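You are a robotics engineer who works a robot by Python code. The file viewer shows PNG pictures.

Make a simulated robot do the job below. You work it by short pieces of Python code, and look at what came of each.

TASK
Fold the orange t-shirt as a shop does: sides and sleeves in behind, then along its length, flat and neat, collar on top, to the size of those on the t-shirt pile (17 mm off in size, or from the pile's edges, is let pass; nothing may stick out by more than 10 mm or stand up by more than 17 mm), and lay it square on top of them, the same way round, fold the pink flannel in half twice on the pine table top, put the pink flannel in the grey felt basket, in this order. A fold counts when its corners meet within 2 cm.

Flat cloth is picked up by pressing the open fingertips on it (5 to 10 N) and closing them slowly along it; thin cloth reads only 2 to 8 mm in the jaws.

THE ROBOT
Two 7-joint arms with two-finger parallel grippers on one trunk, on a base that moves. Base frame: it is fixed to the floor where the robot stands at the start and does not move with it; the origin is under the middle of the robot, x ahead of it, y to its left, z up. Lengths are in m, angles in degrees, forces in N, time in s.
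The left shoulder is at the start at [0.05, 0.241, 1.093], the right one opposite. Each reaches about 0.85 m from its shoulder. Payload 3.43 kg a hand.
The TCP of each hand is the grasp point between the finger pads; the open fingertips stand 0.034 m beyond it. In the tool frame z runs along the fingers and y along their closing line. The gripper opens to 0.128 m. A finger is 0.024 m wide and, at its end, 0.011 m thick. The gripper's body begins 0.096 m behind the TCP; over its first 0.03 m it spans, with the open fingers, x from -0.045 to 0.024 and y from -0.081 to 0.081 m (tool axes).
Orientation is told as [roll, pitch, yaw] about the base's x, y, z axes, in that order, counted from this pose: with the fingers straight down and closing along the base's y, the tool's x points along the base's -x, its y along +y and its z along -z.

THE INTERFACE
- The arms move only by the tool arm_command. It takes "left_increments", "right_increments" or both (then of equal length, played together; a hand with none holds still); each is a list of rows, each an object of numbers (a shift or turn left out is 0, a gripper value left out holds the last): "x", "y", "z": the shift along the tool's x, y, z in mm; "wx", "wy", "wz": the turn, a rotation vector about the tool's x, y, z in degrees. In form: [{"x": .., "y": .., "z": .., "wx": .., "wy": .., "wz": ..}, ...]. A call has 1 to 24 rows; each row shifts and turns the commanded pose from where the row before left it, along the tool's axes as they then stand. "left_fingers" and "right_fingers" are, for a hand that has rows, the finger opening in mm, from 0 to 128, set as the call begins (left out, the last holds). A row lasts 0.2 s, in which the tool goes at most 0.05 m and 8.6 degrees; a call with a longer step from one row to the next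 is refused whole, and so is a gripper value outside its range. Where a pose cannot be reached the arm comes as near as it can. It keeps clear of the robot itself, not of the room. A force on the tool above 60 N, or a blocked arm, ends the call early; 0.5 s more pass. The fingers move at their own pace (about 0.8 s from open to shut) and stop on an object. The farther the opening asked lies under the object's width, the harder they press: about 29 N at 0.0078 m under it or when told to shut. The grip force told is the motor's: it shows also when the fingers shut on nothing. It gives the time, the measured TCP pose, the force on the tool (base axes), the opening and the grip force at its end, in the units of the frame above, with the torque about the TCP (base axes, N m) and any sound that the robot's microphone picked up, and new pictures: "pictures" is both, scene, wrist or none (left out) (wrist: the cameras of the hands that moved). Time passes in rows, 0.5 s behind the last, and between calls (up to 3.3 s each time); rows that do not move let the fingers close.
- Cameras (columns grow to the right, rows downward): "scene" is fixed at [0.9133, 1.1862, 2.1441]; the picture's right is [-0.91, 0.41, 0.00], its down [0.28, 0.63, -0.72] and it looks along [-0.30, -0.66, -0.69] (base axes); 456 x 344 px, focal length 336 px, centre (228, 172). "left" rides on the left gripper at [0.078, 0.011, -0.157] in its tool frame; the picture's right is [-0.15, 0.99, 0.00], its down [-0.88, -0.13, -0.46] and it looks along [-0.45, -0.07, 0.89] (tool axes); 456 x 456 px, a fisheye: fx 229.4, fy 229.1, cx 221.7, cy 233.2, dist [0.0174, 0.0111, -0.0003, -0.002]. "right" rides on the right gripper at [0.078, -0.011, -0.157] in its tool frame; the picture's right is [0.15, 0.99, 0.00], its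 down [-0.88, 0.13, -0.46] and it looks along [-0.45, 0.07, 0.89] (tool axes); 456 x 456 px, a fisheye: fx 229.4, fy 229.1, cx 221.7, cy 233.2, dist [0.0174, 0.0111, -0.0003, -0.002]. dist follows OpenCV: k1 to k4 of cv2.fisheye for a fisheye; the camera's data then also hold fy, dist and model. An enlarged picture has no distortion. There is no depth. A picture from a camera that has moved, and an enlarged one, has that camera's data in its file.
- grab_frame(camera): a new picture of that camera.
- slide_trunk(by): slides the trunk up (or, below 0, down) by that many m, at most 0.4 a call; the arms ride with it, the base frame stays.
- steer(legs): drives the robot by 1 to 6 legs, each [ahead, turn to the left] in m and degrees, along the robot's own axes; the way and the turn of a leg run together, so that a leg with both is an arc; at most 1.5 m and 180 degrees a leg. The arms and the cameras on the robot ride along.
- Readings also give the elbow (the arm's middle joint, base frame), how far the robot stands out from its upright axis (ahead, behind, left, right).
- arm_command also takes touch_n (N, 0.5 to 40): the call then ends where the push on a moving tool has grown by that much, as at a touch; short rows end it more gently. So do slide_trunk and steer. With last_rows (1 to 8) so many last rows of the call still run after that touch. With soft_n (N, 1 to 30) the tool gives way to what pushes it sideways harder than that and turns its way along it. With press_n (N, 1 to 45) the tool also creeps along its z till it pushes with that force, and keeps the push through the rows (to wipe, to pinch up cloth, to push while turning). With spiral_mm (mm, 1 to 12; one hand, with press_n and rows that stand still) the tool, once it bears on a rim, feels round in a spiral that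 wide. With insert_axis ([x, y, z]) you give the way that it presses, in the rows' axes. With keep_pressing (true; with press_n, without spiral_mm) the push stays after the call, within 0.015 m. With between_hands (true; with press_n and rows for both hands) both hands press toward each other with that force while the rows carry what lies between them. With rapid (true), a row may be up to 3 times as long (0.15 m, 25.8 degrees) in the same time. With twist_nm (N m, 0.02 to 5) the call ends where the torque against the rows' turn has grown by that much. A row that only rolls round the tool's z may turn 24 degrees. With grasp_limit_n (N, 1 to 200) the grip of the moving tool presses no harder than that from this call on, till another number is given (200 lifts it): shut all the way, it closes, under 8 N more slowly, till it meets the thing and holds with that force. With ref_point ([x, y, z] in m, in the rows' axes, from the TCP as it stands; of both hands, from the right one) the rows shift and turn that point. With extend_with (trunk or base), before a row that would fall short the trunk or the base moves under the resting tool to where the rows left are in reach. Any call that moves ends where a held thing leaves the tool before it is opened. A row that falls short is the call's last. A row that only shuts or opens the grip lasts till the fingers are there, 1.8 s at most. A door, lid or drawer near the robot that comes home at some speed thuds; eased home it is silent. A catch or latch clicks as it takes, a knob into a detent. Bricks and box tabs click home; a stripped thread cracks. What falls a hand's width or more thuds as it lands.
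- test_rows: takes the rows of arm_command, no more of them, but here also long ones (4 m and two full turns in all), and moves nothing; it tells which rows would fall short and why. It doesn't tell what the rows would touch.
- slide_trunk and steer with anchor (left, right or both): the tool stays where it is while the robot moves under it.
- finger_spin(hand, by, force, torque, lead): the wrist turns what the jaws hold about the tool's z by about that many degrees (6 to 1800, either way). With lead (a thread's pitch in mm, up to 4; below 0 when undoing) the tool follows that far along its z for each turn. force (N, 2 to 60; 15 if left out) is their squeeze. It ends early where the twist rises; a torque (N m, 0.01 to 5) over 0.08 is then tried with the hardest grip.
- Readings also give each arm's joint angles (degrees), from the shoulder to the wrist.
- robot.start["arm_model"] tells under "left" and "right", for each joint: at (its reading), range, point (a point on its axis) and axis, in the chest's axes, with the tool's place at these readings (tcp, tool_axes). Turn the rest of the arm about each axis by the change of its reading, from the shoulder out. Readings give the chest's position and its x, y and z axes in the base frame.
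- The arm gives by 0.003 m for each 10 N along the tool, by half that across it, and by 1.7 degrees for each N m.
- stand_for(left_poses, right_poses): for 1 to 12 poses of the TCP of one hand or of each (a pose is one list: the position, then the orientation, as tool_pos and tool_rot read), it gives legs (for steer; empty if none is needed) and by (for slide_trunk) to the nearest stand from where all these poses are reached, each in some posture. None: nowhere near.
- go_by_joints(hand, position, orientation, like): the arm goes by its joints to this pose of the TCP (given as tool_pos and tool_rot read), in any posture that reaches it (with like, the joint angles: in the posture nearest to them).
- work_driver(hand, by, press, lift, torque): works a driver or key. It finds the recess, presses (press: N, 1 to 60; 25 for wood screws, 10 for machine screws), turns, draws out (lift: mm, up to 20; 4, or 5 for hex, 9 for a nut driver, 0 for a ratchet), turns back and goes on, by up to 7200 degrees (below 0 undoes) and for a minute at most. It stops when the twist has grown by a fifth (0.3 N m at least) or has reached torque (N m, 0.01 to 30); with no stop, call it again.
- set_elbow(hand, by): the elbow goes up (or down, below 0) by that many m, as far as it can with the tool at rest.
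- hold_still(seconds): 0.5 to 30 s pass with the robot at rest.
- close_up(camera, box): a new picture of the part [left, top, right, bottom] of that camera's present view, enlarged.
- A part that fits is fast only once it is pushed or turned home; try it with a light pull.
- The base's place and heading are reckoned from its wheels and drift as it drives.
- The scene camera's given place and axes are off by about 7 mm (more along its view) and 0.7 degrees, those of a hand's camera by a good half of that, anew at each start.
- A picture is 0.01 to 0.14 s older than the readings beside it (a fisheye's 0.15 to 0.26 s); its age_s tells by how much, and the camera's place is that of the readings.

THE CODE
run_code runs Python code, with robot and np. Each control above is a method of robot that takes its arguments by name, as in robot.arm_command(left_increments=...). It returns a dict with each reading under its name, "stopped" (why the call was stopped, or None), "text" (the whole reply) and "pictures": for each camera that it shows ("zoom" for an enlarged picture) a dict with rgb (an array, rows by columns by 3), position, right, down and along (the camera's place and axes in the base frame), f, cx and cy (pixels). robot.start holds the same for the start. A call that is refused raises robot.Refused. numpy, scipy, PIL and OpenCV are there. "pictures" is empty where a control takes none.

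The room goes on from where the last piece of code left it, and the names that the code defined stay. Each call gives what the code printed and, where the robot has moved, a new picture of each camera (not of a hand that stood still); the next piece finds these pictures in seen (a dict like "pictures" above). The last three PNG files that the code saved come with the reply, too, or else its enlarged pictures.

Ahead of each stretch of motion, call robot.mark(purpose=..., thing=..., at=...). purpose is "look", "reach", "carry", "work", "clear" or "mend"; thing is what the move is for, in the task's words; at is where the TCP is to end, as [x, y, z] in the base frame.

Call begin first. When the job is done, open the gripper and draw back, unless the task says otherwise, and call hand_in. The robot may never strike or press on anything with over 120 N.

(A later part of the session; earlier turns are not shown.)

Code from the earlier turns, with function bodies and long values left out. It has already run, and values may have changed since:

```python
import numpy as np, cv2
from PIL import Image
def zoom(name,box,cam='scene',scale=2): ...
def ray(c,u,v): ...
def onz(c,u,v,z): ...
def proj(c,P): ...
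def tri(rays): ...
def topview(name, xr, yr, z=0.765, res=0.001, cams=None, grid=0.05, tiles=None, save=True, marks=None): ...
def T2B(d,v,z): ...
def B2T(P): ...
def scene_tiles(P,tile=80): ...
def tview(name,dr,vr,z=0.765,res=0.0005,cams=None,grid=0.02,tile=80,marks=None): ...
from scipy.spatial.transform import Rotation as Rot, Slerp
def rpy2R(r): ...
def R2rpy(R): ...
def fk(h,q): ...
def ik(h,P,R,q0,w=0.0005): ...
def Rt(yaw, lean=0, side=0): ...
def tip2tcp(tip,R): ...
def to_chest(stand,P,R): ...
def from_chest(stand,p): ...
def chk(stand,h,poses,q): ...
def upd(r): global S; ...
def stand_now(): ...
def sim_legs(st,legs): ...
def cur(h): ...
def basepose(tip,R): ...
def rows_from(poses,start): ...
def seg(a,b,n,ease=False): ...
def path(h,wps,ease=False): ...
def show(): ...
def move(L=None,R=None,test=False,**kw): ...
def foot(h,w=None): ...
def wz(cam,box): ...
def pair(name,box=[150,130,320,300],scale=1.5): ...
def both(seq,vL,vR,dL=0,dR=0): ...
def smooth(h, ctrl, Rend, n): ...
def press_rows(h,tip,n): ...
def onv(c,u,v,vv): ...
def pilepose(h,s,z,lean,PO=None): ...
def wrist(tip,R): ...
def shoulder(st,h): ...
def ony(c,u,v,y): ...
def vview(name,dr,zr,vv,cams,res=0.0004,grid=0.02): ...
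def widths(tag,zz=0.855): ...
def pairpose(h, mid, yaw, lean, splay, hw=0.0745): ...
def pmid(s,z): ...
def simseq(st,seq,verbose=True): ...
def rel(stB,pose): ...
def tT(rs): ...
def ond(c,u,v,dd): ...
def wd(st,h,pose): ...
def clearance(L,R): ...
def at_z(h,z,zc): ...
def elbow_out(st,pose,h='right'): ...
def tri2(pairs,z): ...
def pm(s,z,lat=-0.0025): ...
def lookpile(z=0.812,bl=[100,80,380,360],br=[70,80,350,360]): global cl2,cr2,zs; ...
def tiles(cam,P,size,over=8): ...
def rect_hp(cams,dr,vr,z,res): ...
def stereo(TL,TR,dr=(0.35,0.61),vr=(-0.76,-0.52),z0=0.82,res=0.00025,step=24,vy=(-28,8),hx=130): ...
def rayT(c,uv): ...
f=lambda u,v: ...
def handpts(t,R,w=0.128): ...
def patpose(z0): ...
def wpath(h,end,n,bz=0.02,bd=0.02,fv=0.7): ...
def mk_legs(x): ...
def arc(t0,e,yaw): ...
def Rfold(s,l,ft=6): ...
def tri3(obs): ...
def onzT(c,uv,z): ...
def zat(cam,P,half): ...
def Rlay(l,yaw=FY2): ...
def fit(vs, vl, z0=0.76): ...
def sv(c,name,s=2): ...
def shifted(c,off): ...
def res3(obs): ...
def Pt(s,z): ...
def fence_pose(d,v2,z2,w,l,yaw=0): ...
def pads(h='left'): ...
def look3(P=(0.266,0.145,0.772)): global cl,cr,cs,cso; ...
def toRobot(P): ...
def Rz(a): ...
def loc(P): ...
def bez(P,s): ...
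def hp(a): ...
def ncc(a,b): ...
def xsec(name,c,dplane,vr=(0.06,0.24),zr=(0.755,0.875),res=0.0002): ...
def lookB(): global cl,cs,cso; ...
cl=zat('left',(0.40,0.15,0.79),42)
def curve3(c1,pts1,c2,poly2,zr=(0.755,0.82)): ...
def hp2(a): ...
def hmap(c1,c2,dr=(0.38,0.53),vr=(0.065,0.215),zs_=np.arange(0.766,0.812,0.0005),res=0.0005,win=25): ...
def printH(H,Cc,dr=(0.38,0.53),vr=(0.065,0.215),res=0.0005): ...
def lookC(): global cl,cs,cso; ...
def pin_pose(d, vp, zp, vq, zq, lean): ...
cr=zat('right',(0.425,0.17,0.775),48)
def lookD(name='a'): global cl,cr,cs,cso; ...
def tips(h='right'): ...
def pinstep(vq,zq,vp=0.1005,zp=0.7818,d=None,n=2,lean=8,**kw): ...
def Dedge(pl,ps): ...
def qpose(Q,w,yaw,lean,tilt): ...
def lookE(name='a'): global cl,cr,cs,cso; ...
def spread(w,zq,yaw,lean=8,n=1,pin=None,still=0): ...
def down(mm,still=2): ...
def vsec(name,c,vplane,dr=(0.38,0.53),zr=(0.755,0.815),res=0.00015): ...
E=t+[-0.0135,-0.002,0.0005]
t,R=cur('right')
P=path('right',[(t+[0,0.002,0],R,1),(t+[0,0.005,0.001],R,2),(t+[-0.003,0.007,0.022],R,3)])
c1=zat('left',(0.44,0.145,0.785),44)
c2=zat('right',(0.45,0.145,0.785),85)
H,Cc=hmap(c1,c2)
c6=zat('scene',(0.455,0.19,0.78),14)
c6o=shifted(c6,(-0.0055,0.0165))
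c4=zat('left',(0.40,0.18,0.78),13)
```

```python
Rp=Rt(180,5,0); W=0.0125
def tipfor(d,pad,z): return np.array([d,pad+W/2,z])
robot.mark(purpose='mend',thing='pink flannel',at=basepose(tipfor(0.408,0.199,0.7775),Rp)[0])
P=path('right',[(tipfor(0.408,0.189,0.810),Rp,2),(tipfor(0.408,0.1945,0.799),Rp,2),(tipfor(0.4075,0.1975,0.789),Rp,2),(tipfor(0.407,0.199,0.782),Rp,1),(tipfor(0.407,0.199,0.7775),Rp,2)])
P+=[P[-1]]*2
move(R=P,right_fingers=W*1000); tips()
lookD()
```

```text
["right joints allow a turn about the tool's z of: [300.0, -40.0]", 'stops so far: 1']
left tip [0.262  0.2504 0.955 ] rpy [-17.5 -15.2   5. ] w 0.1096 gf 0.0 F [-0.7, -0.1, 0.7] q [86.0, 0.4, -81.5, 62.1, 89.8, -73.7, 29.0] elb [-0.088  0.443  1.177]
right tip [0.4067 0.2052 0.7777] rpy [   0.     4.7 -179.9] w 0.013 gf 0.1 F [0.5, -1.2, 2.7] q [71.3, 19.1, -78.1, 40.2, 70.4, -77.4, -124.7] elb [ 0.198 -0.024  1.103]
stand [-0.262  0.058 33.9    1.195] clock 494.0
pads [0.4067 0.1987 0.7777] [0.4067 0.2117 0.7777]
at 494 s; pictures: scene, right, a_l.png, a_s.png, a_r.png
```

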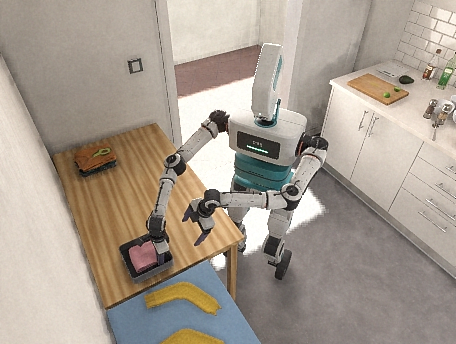

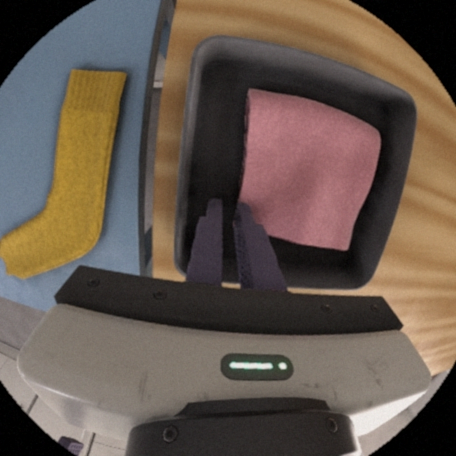

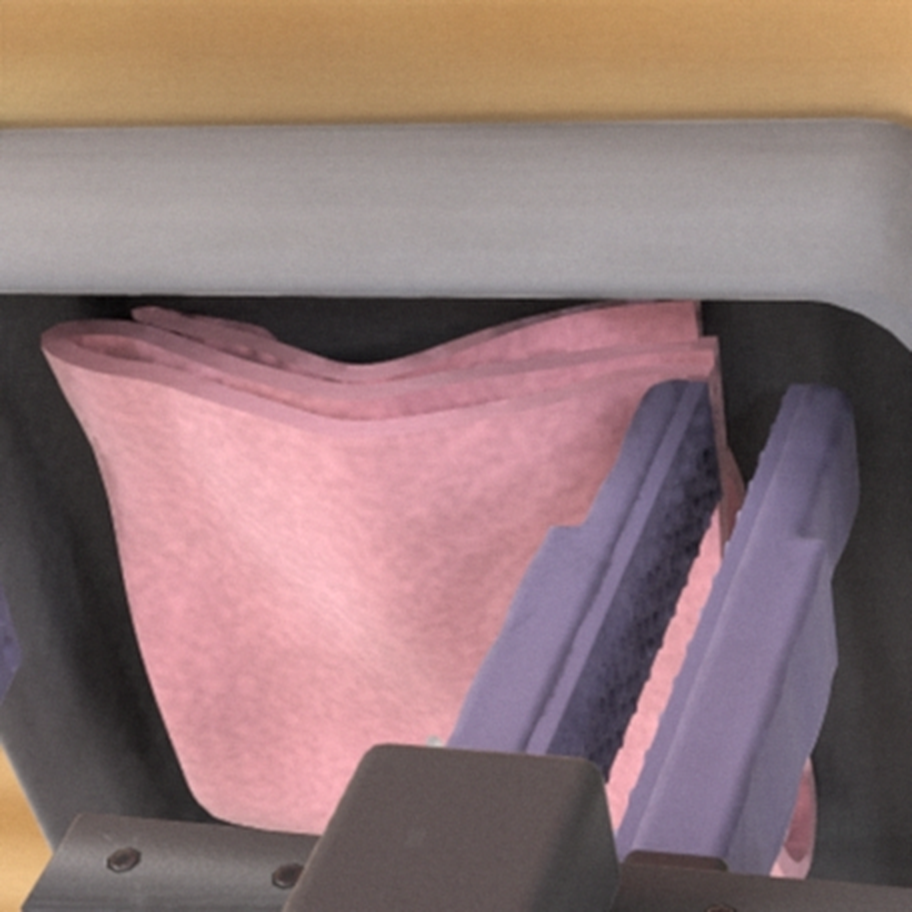

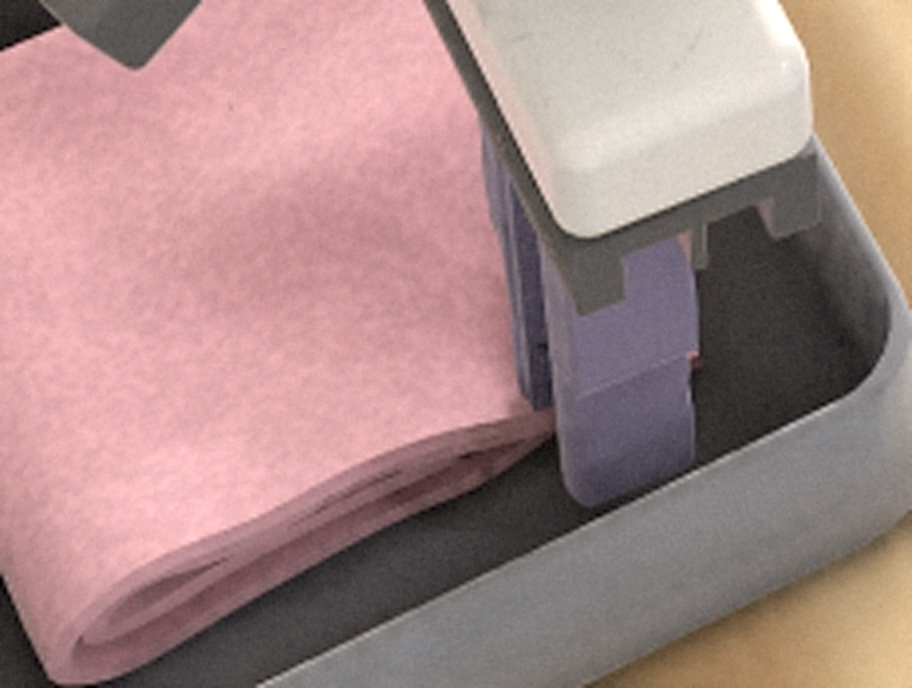

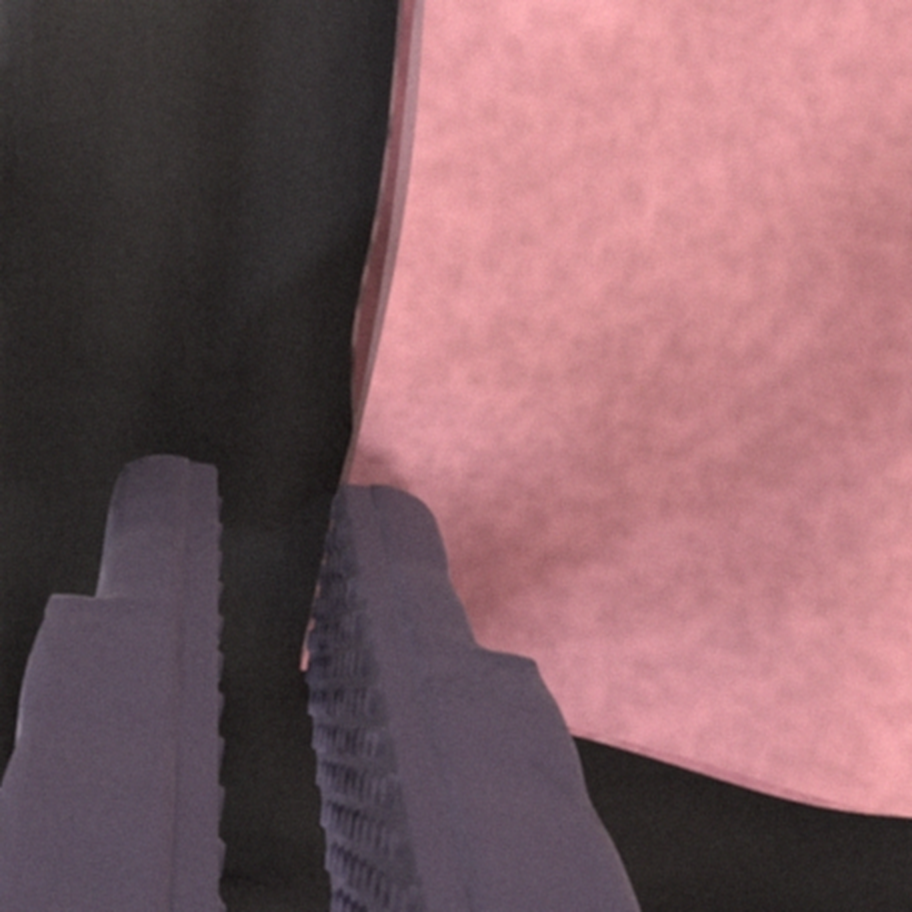

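```python
down(1.8,still=2)
t,R=cur('right')
P=smooth('right',[t+[0,0,0.022],t+[0.012,-0.002,0.032],t+[0.028,-0.004,0.032]],R,4)
move(R=P); tips()
lookD()
```

```text
pads [0.4066 0.1987 0.7766] [0.4066 0.2117 0.7766]
F [-0.2, -0.5, 4.1] T [0.06, -0.13, 0.04]
["right joints allow a turn about the tool's z of: [300.0, -40.0]", 'stops so far: 1']
left tip [0.2621 0.2505 0.955 ] rpy [-17.5 -15.2   5. ] w 0.1096 gf 0.0 F [-0.7, -0.2, 0.7] q [86.0, 0.4, -81.5, 62.1, 89.7, -73.7, 29.0] elb [-0.088  0.443  1.177]
right tip [0.4342 0.2022 0.8078] rpy [-1.000e-01  4.600e+00 -1.799e+02] w 0.013 gf 0.1 F [0.7, 0.3, -0.1] q [75.8, 15.3, -78.5, 28.5, 73.4, -78.4, -132.7] elb [ 1.960e-01 -1.000e-03  1.125e+00]
stand [-0.262  0.058 33.9    1.196] clock 495.9
pads [0.4343 0.1957 0.8078] [0.4342 0.2087 0.8078]
at 496 s; pictures: scene, right, a_l.png, a_s.png, a_r.png
```

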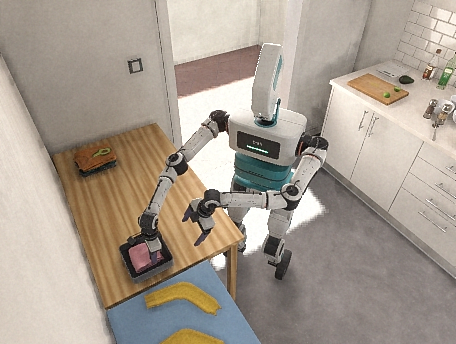

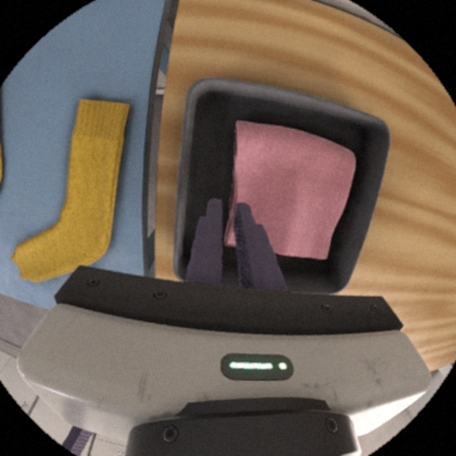

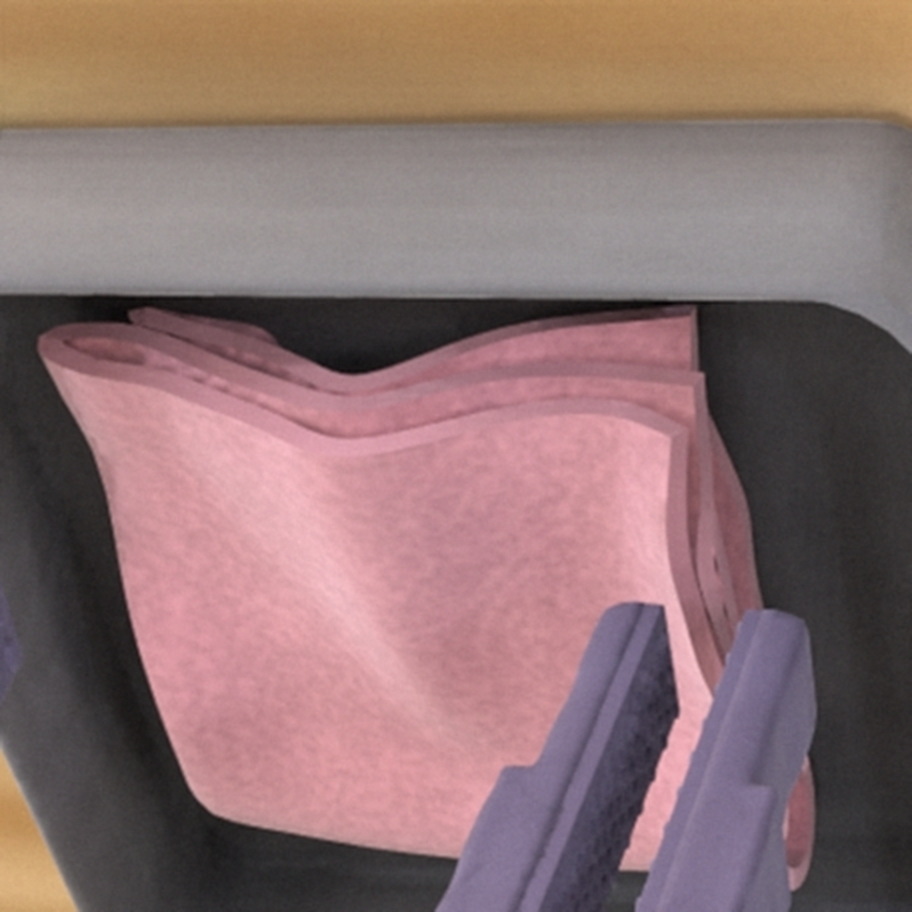

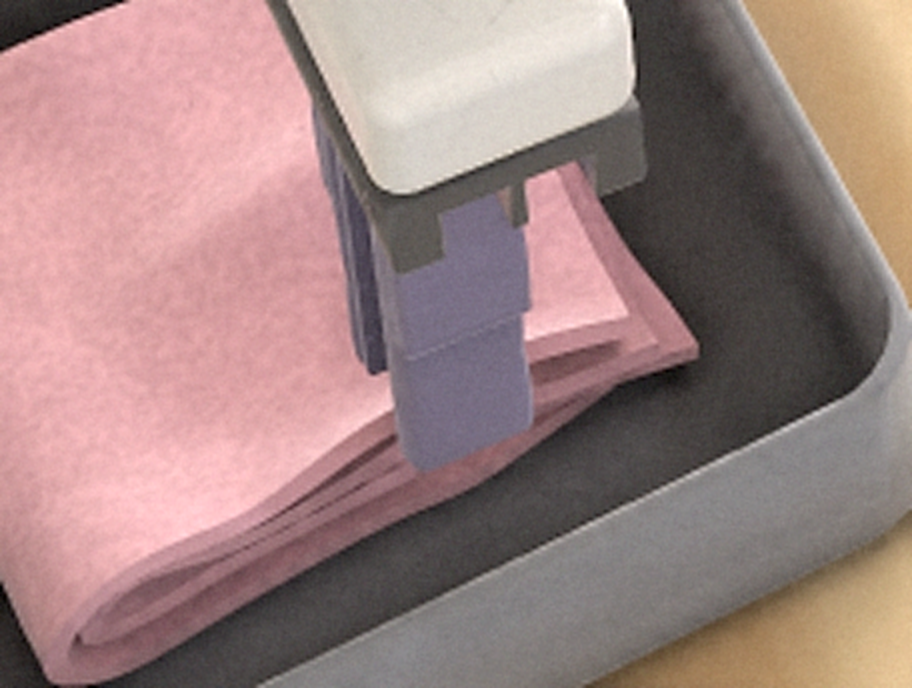

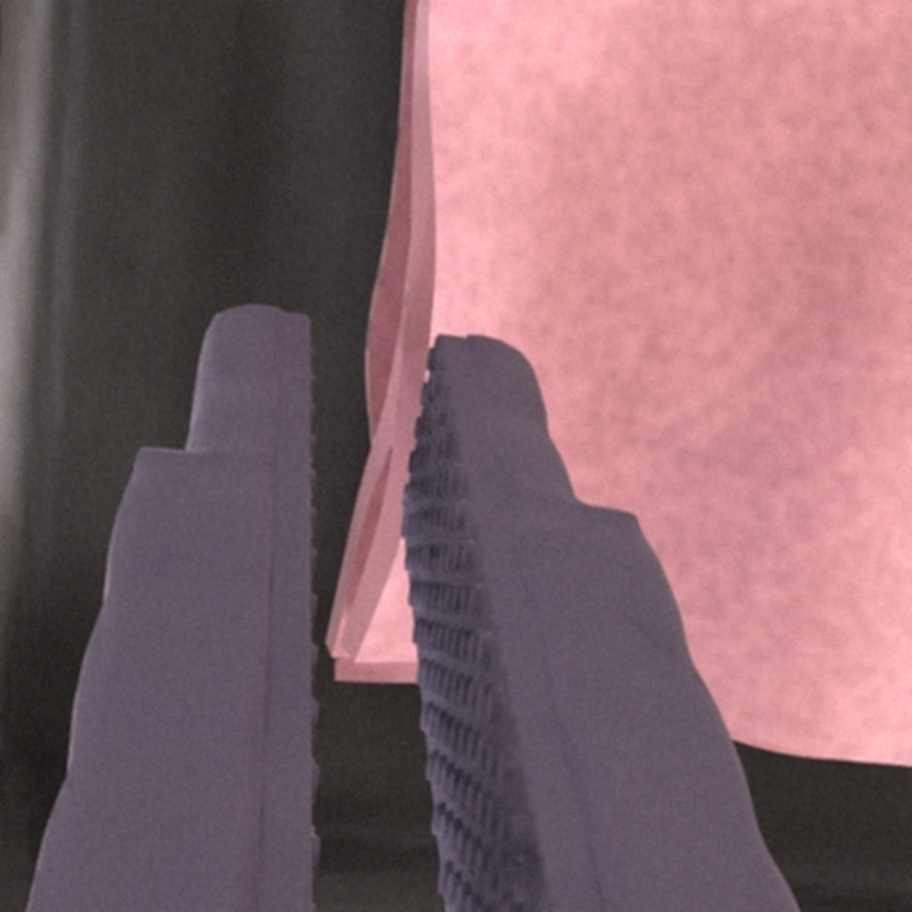

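```python
c4=zat('left',(0.40,0.185,0.78),13); sv(c4,'b_l')
c7=zat('right',(0.397,0.19,0.78),20); sv(c7,'b_r')
c6=zat('scene',(0.40,0.19,0.778),7); c6o=shifted(c6,(-0.0055,0.0165)); im=(np.clip(c6['rgb']/210.,0,1)**0.85*255).astype(np.uint8); Image.fromarray(im).resize((912,688),Image.LANCZOS).save('b_s.png')
print('A',res3([(cl,(671,437)),(cr,(352,662))]),'B',res3([(cl,(694,386)),(cr,(334,657))]),'C',res3([(cl,(692,317)),(cr,(335,681))]))
for uv in [(708,408),(725,450),(742,490)]: print('D',np.round(onzT(cl,uv,0.7655),4),np.round(onzT(cl,uv,0.769),4))
```

```text
A (array([0.3965, 0.1948, 0.7891]), array([0.001, 0.001])) B (array([0.3927, 0.1968, 0.7799]), array([0.0007, 0.0007])) C (array([0.3849, 0.1952, 0.771 ]), array([0.0006, 0.0006]))
D [0.4088 0.1933 0.7655] [0.406  0.1944 0.769 ]
D [0.4183 0.1953 0.7655] [0.4154 0.1965 0.769 ]
D [0.4275 0.1975 0.7655] [0.4245 0.1986 0.769 ]
at 496 s; pictures: b_l.png, b_r.png, b_s.png
```

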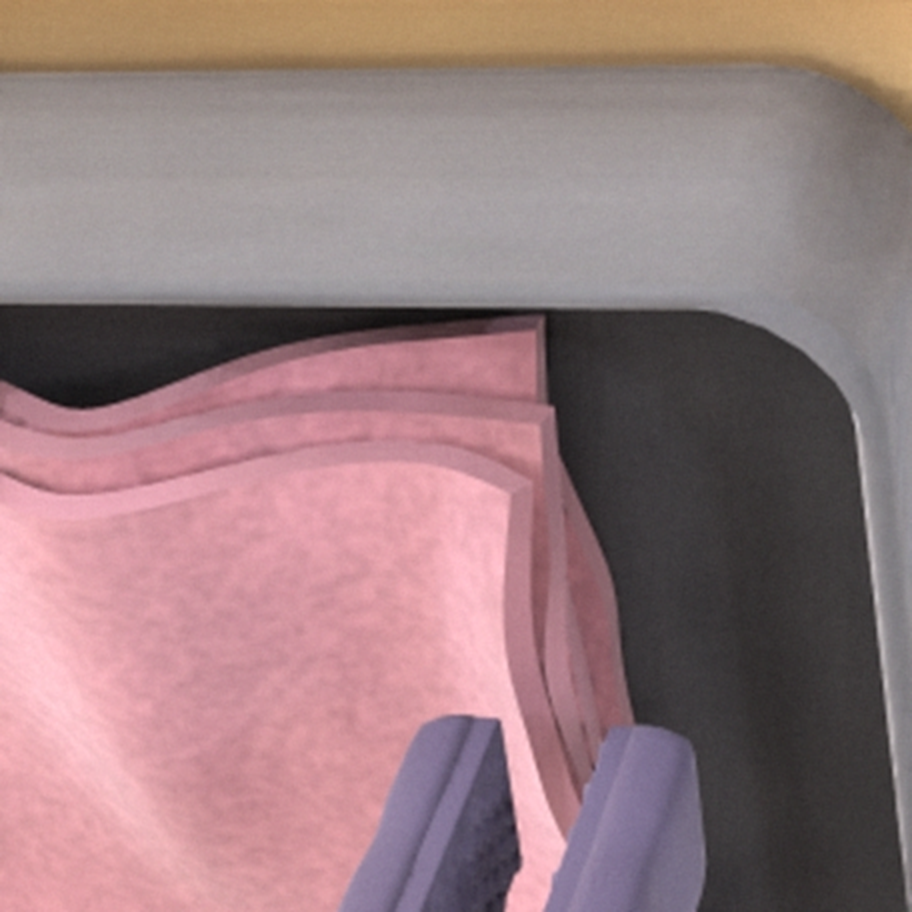

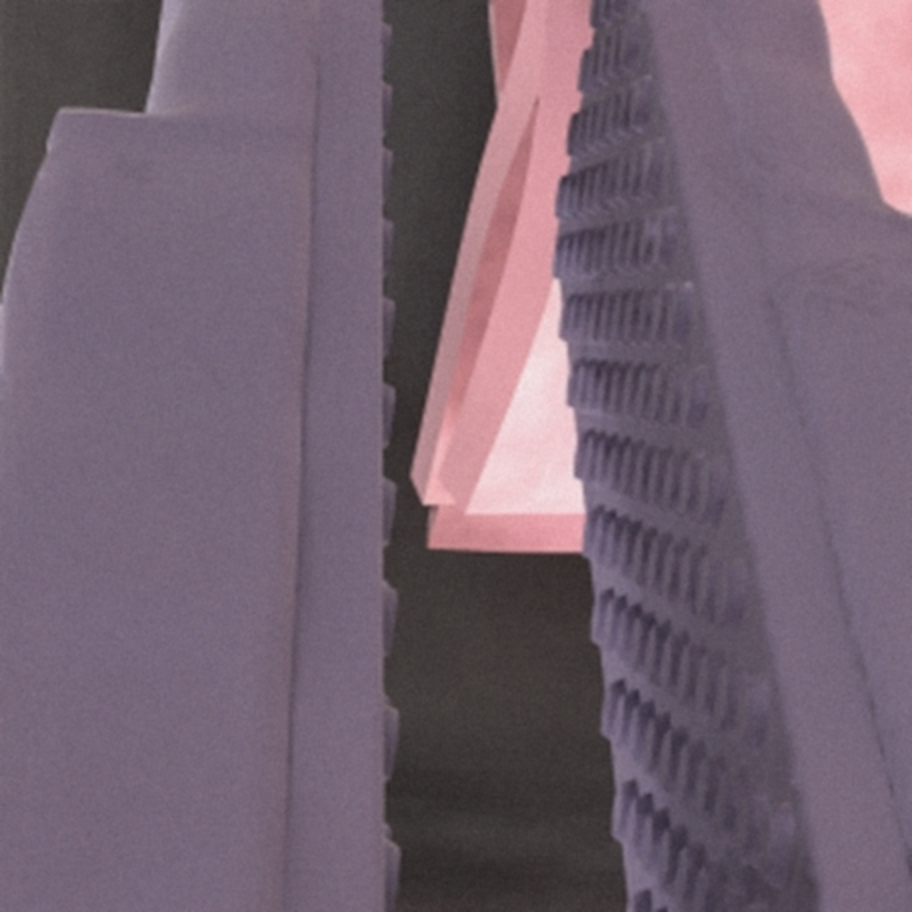

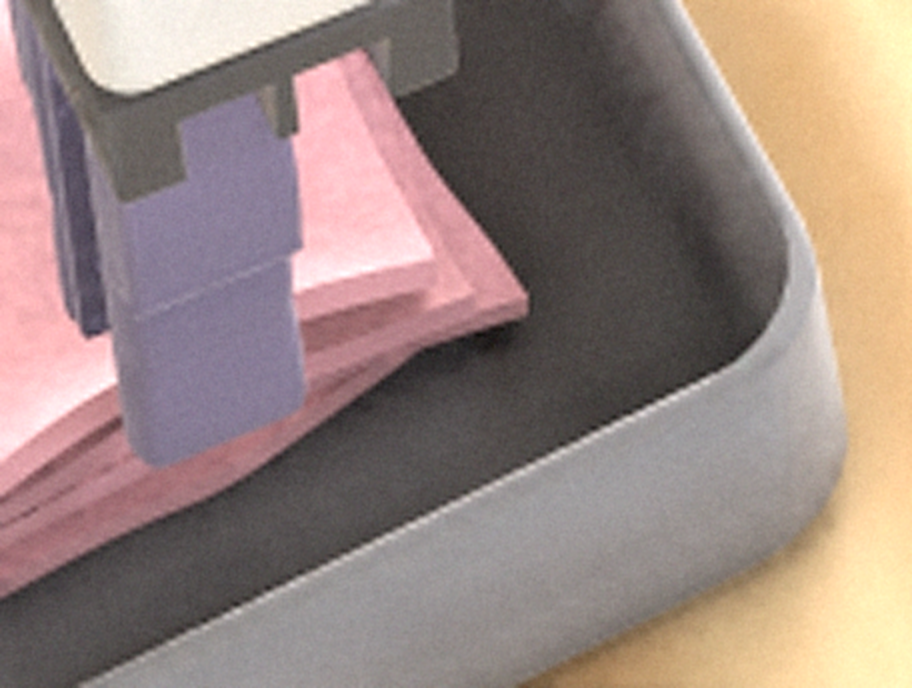

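```python
W=0.013; R8=Rt(180,7,0); R4=Rt(180,3,0)
robot.mark(purpose='mend',thing='pink flannel',at=basepose(tipfor(0.403,0.2055,0.775),R4)[0])
P=path('right',[(tipfor(0.433,0.1990,0.798),R8,2),(tipfor(0.433,0.2020,0.787),R8,2),(tipfor(0.433,0.2025,0.7770),R8,3)]); P+=[P[-1]]*2
move(R=P,test=True); move(R=P); tips()
lookD()
```

```text
every row is in reach
["right joints allow a turn about the tool's z of: [300.0, -40.0]", 'stops so far: 1']
left tip [0.2621 0.2504 0.9551] rpy [-17.5 -15.3   5. ] w 0.1096 gf 0.1 F [-0.9, -0.2, 1.4] q [85.9, 0.4, -81.5, 62.1, 89.7, -73.7, 28.9] elb [-0.088  0.443  1.177]
right tip [0.4337 0.2084 0.7778] rpy [   0.3    7.3 -179.8] w 0.013 gf 0.1 F [-0.1, -0.2, 3.0] q [73.0, 13.5, -79.4, 27.7, 70.7, -73.8, -130.8] elb [0.189 0.005 1.11 ]
stand [-0.262  0.058 33.9    1.196] clock 498.0
pads [0.4337 0.2019 0.7778] [0.4337 0.2149 0.7777]
at 498 s; pictures: scene, right, a_l.png, a_s.png, a_r.png
```

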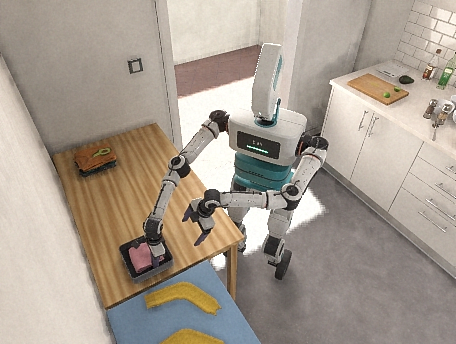

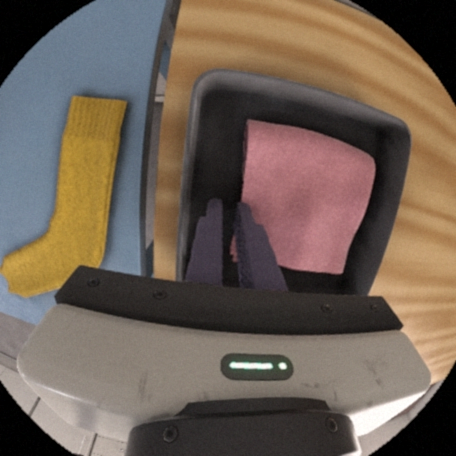

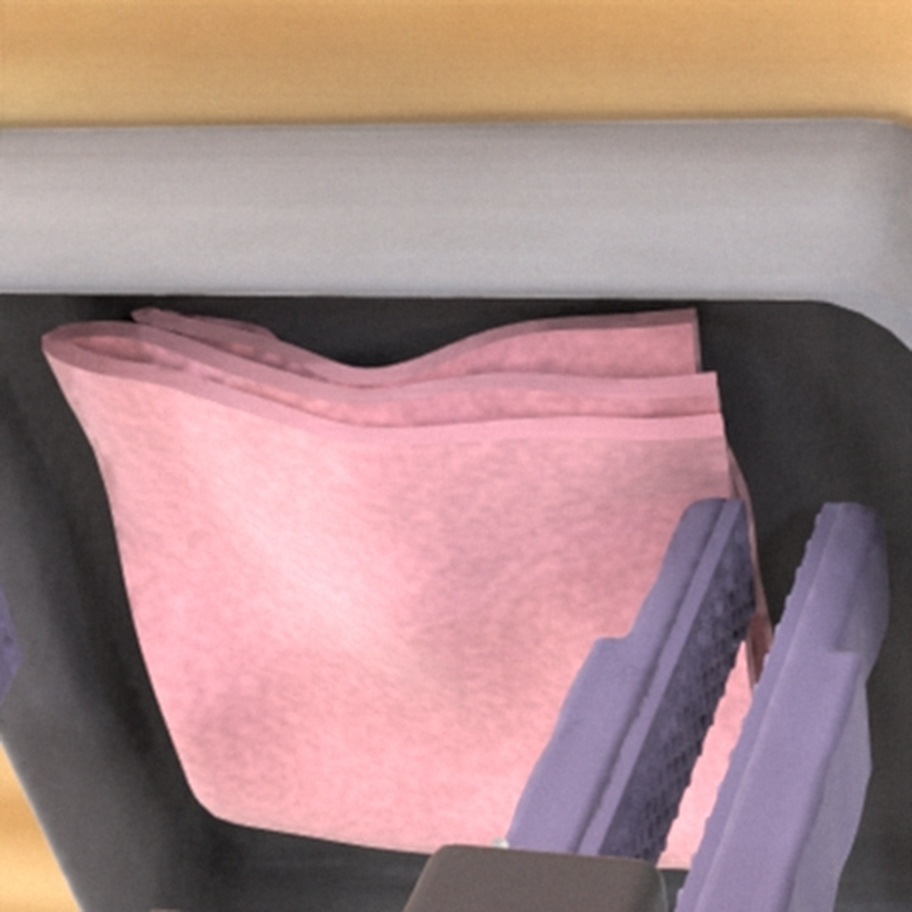

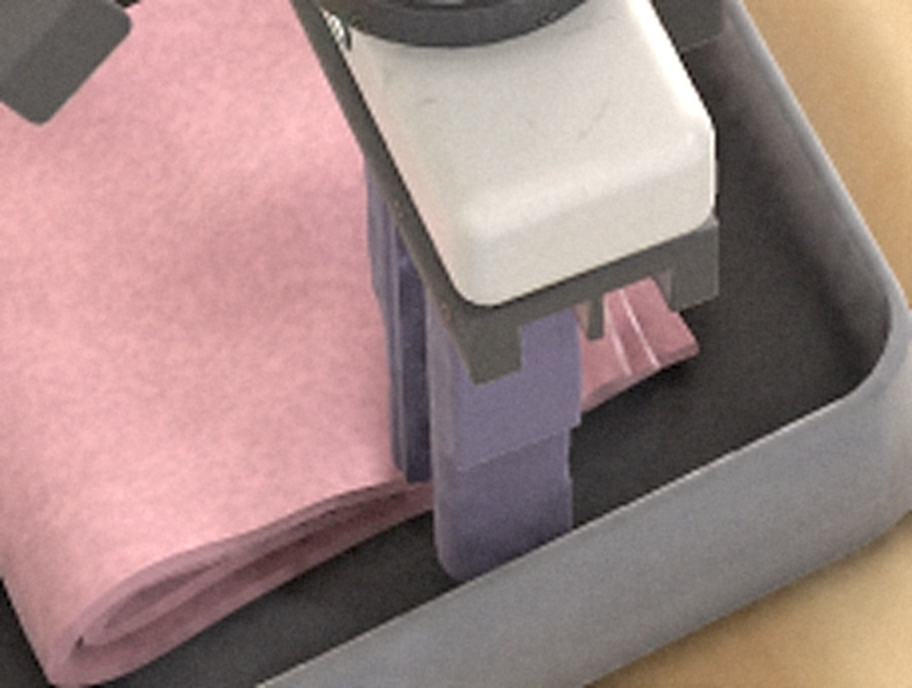

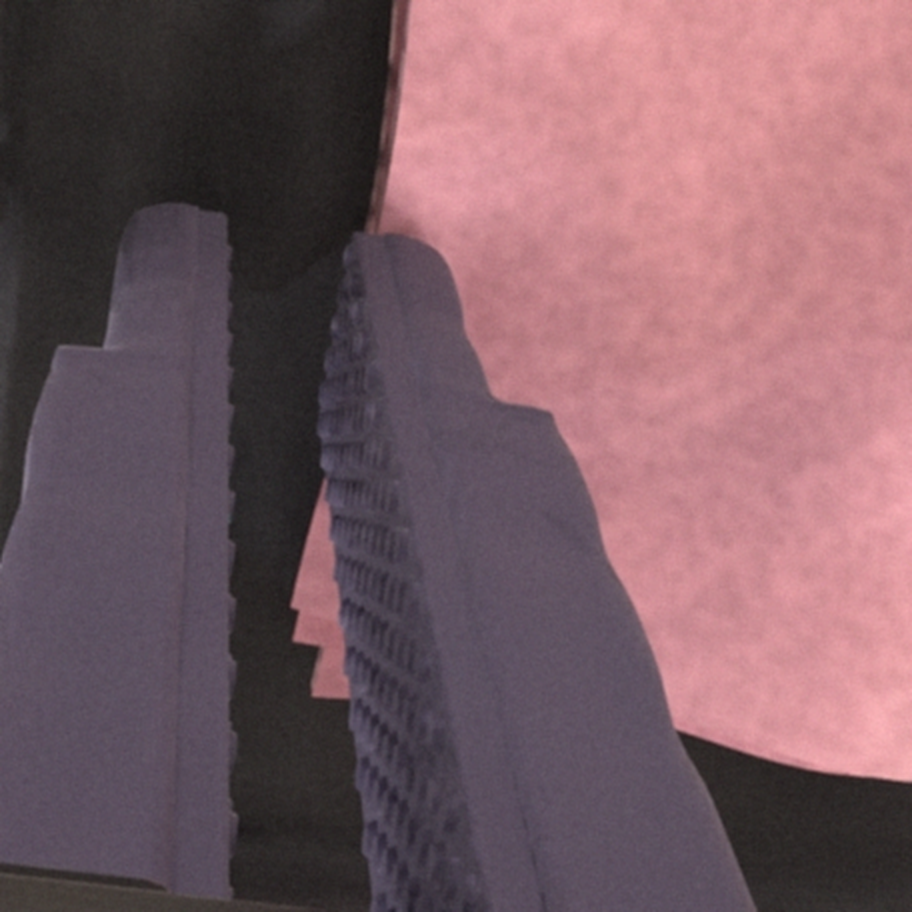

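```python
down(1.5,still=1)
t,R=cur('right')
P=smooth('right',[t+[0,0,0.022],tipfor(0.415,0.202,0.812),tipfor(0.4035,0.2025,0.803)],R4,5)
move(R=P); tips()
lookD()
```

```text
pads [0.4338 0.2019 0.7767] [0.4338 0.2149 0.7767]
F [-0.7, 0.3, 5.0] T [-0.13, -0.14, 0.02]
["right joints allow a turn about the tool's z of: [300.0, -40.0]", 'stops so far: 1']
left tip [0.2622 0.2505 0.955 ] rpy [-17.5 -15.2   5. ] w 0.1096 gf 0.1 F [-1.1, -0.4, 1.4] q [86.0, 0.4, -81.5, 62.1, 89.7, -73.7, 28.9] elb [-0.088  0.443  1.177]
right tip [0.4031 0.2086 0.8011] rpy [   0.2    3.  -179.8] w 0.013 gf 0.0 F [0.4, 0.0, 0.0] q [73.6, 18.7, -77.6, 39.8, 72.1, -80.9, -125.4] elb [ 0.201 -0.021  1.115]
stand [-0.262  0.058 33.9    1.196] clock 500.0
pads [0.4031 0.2021 0.8012] [0.403  0.2151 0.8011]
at 500 s; pictures: scene, right, a_l.png, a_s.png, a_r.png
```

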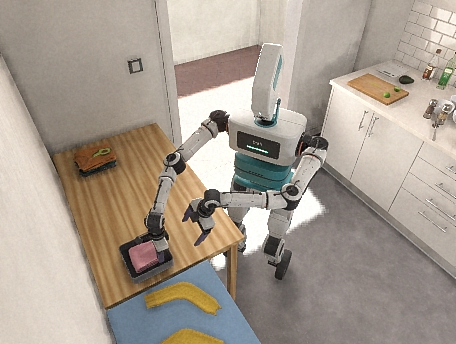

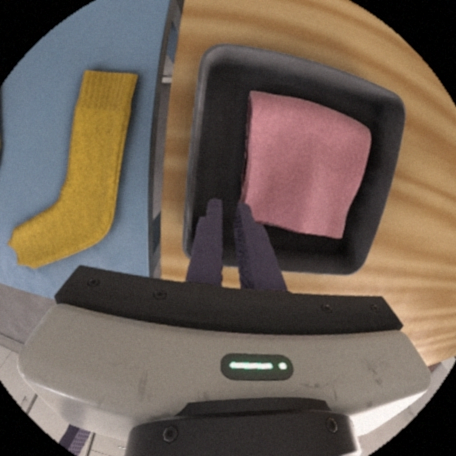

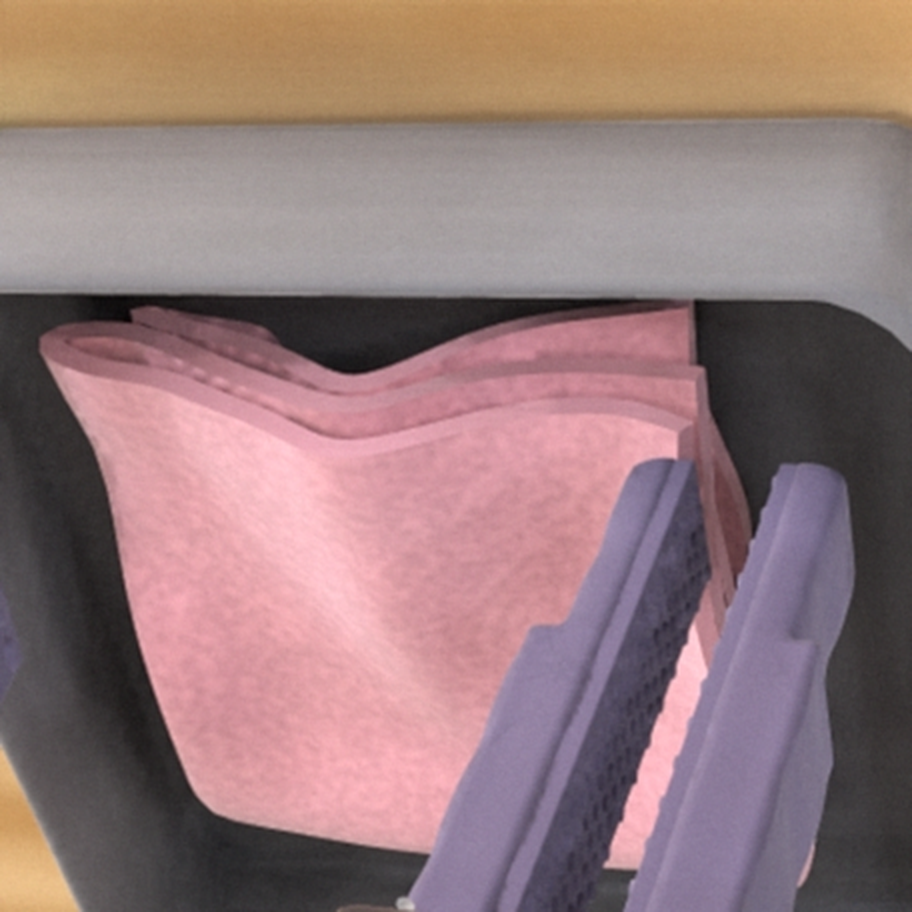

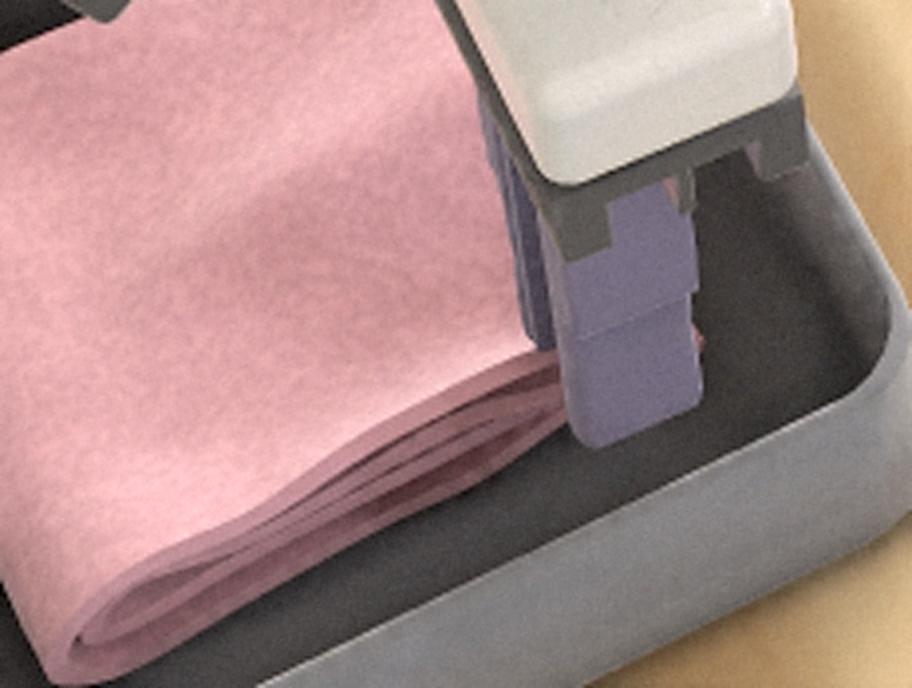

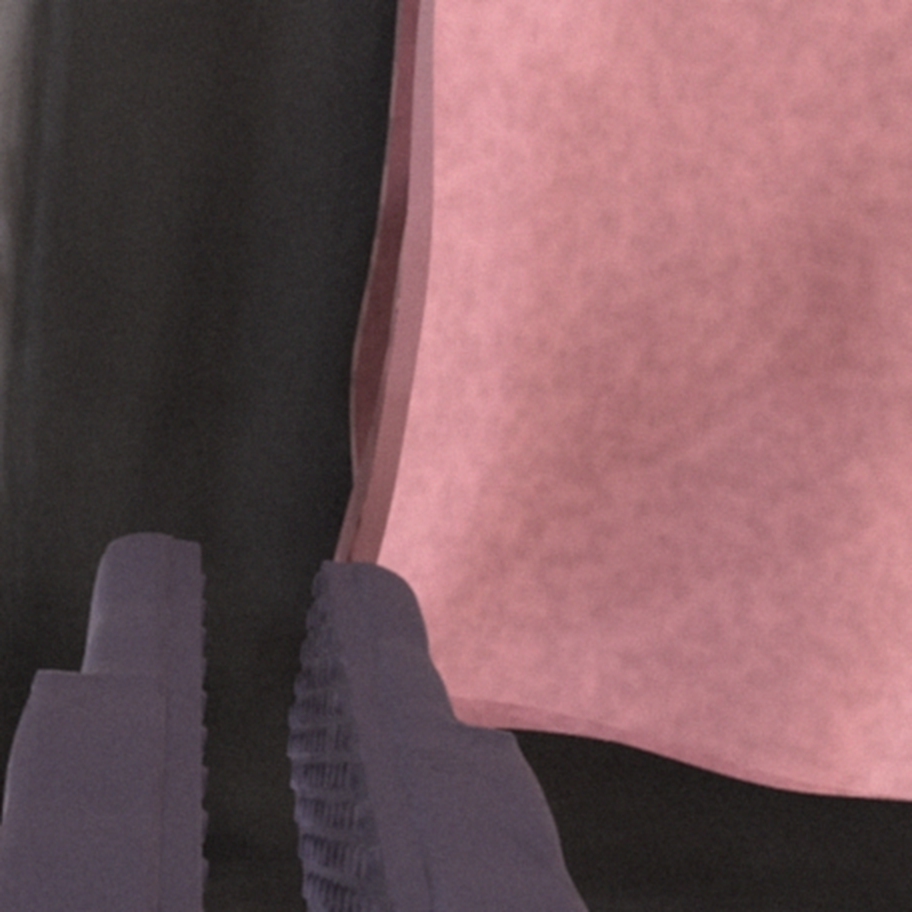

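```python
print('A',np.round(onzT(cl,(680,433),0.787),4))
P=path('right',[(tipfor(0.398,0.2025,0.793),R4,2),(tipfor(0.3975,0.2045,0.783),R4,2),(tipfor(0.3980,0.2035,0.7725),R4,3)]); P+=[P[-1]]*2
move(R=P); tips()
lookD()
```

```text
A [0.3973 0.1946 0.787 ]
["right joints allow a turn about the tool's z of: [300.0, -40.0]", 'stops so far: 1']
left tip [0.2621 0.2504 0.9551] rpy [-17.5 -15.3   5. ] w 0.1096 gf 0.1 F [-1.1, -0.9, 1.2] q [85.9, 0.4, -81.5, 62.1, 89.7, -73.7, 28.9] elb [-0.088  0.443  1.177]
right tip [0.3983 0.2112 0.774 ] rpy [ -0.2   2.9 179.7] w 0.013 gf 0.1 F [0.0, 0.0, 4.3] q [71.1, 17.2, -77.4, 37.3, 71.3, -77.9, -125.7] elb [ 0.194 -0.015  1.102]
stand [-0.262  0.058 33.9    1.196] clock 501.8
pads [0.3982 0.2047 0.774 ] [0.3983 0.2177 0.7741]
at 502 s; pictures: scene, right, a_l.png, a_s.png, a_r.png
```

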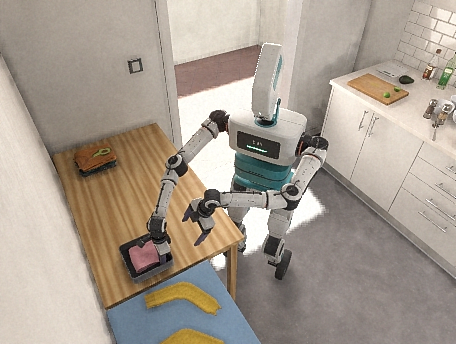

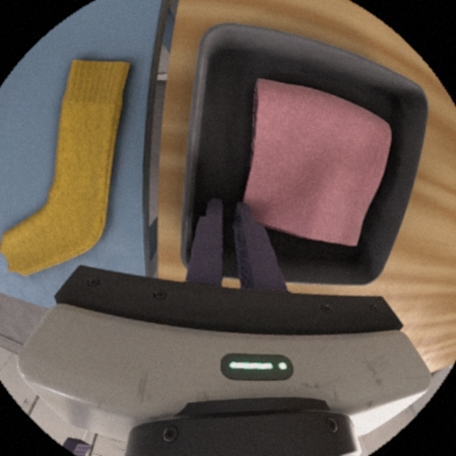

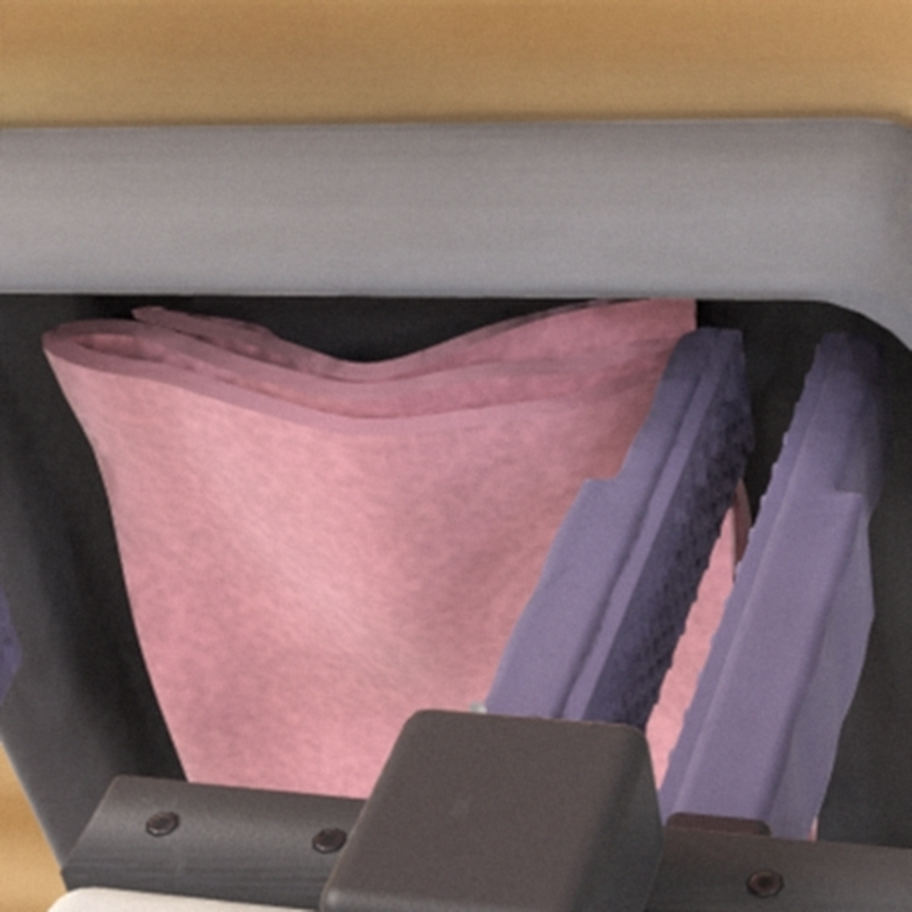

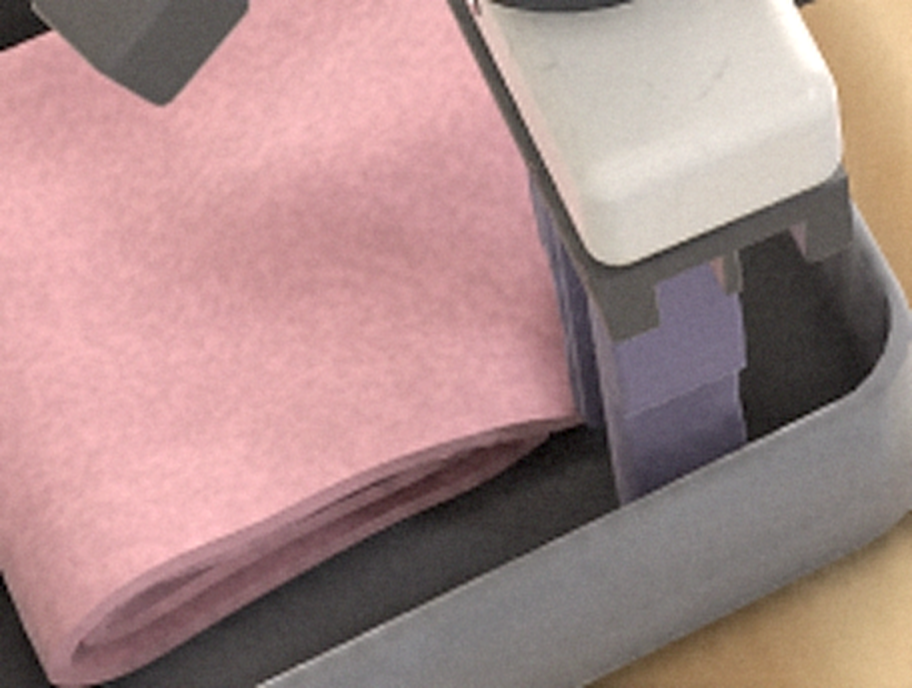

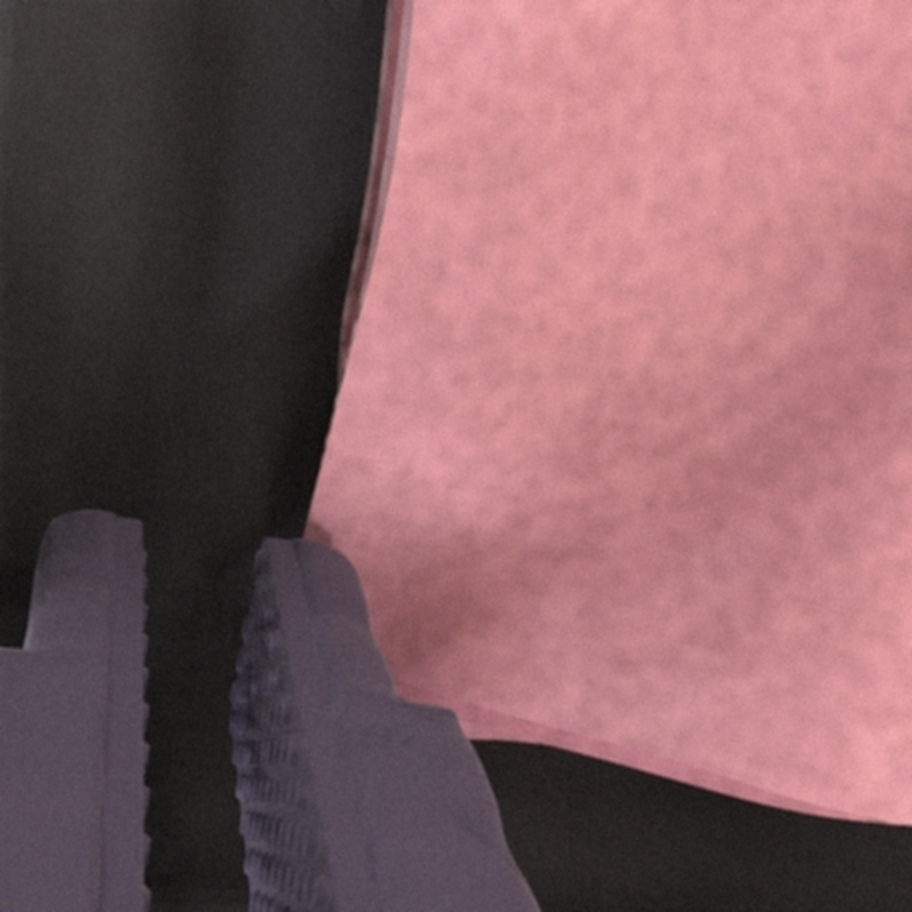

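```python
upd(robot.hold_still(seconds=1.5))
t,R=cur('right'); E=np.array([0.425,0.192,0.832])
robot.mark(purpose='clear',thing='pink flannel',at=basepose(E,Rt(180,8,0))[0])
P=path('right',[(t+[0,0,0.012],R,2)])
a=P[-1]; sl=Slerp([0,1],Rot.from_matrix([R,Rt(180,8,0)]))
for s_,p_ in [(0.15,t+[0.002,-0.001,0.028]),(0.5,t+[0.010,-0.007,0.044]),(0.85,t+[0.021,-0.015,0.054]),(1,E)]:
    P.append((p_,sl(s_).as_matrix()))
move(R=P); tips()
lookD()
c4=zat('left',(0.40,0.185,0.78),13); sv(c4,'b_l')
c7=zat('right',(0.397,0.19,0.78),20); sv(c7,'b_r')
c6=zat('scene',(0.40,0.19,0.778),7); c6o=shifted(c6,(-0.0055,0.0165)); im=(np.clip(c6['rgb']/210.,0,1)**0.85*255).astype(np.uint8); Image.fromarray(im).resize((912,688),Image.LANCZOS).save('b_s.png')
```

```text
["right joints allow a turn about the tool's z of: [300.0, -50.0]", 'stops so far: 1']
left tip [0.2621 0.2505 0.955 ] rpy [-17.5 -15.2   5. ] w 0.1096 gf 0.0 F [-0.7, -0.4, 1.5] q [86.0, 0.4, -81.5, 62.1, 89.8, -73.7, 29.0] elb [-0.088  0.443  1.177]
right tip [0.4254 0.1917 0.8307] rpy [   0.     7.7 -179.8] w 0.013 gf 0.0 F [-0.5, -0.9, 0.4] q [76.3, 24.7, -80.3, 48.6, 71.6, -80.5, -121.9] elb [ 0.212 -0.049  1.13 ]
stand [-0.262  0.058 33.9    1.196] clock 505.0
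pads [0.4255 0.1852 0.8307] [0.4254 0.1982 0.8307]
at 505 s; pictures: scene, right, b_l.png, b_r.png, b_s.png
```

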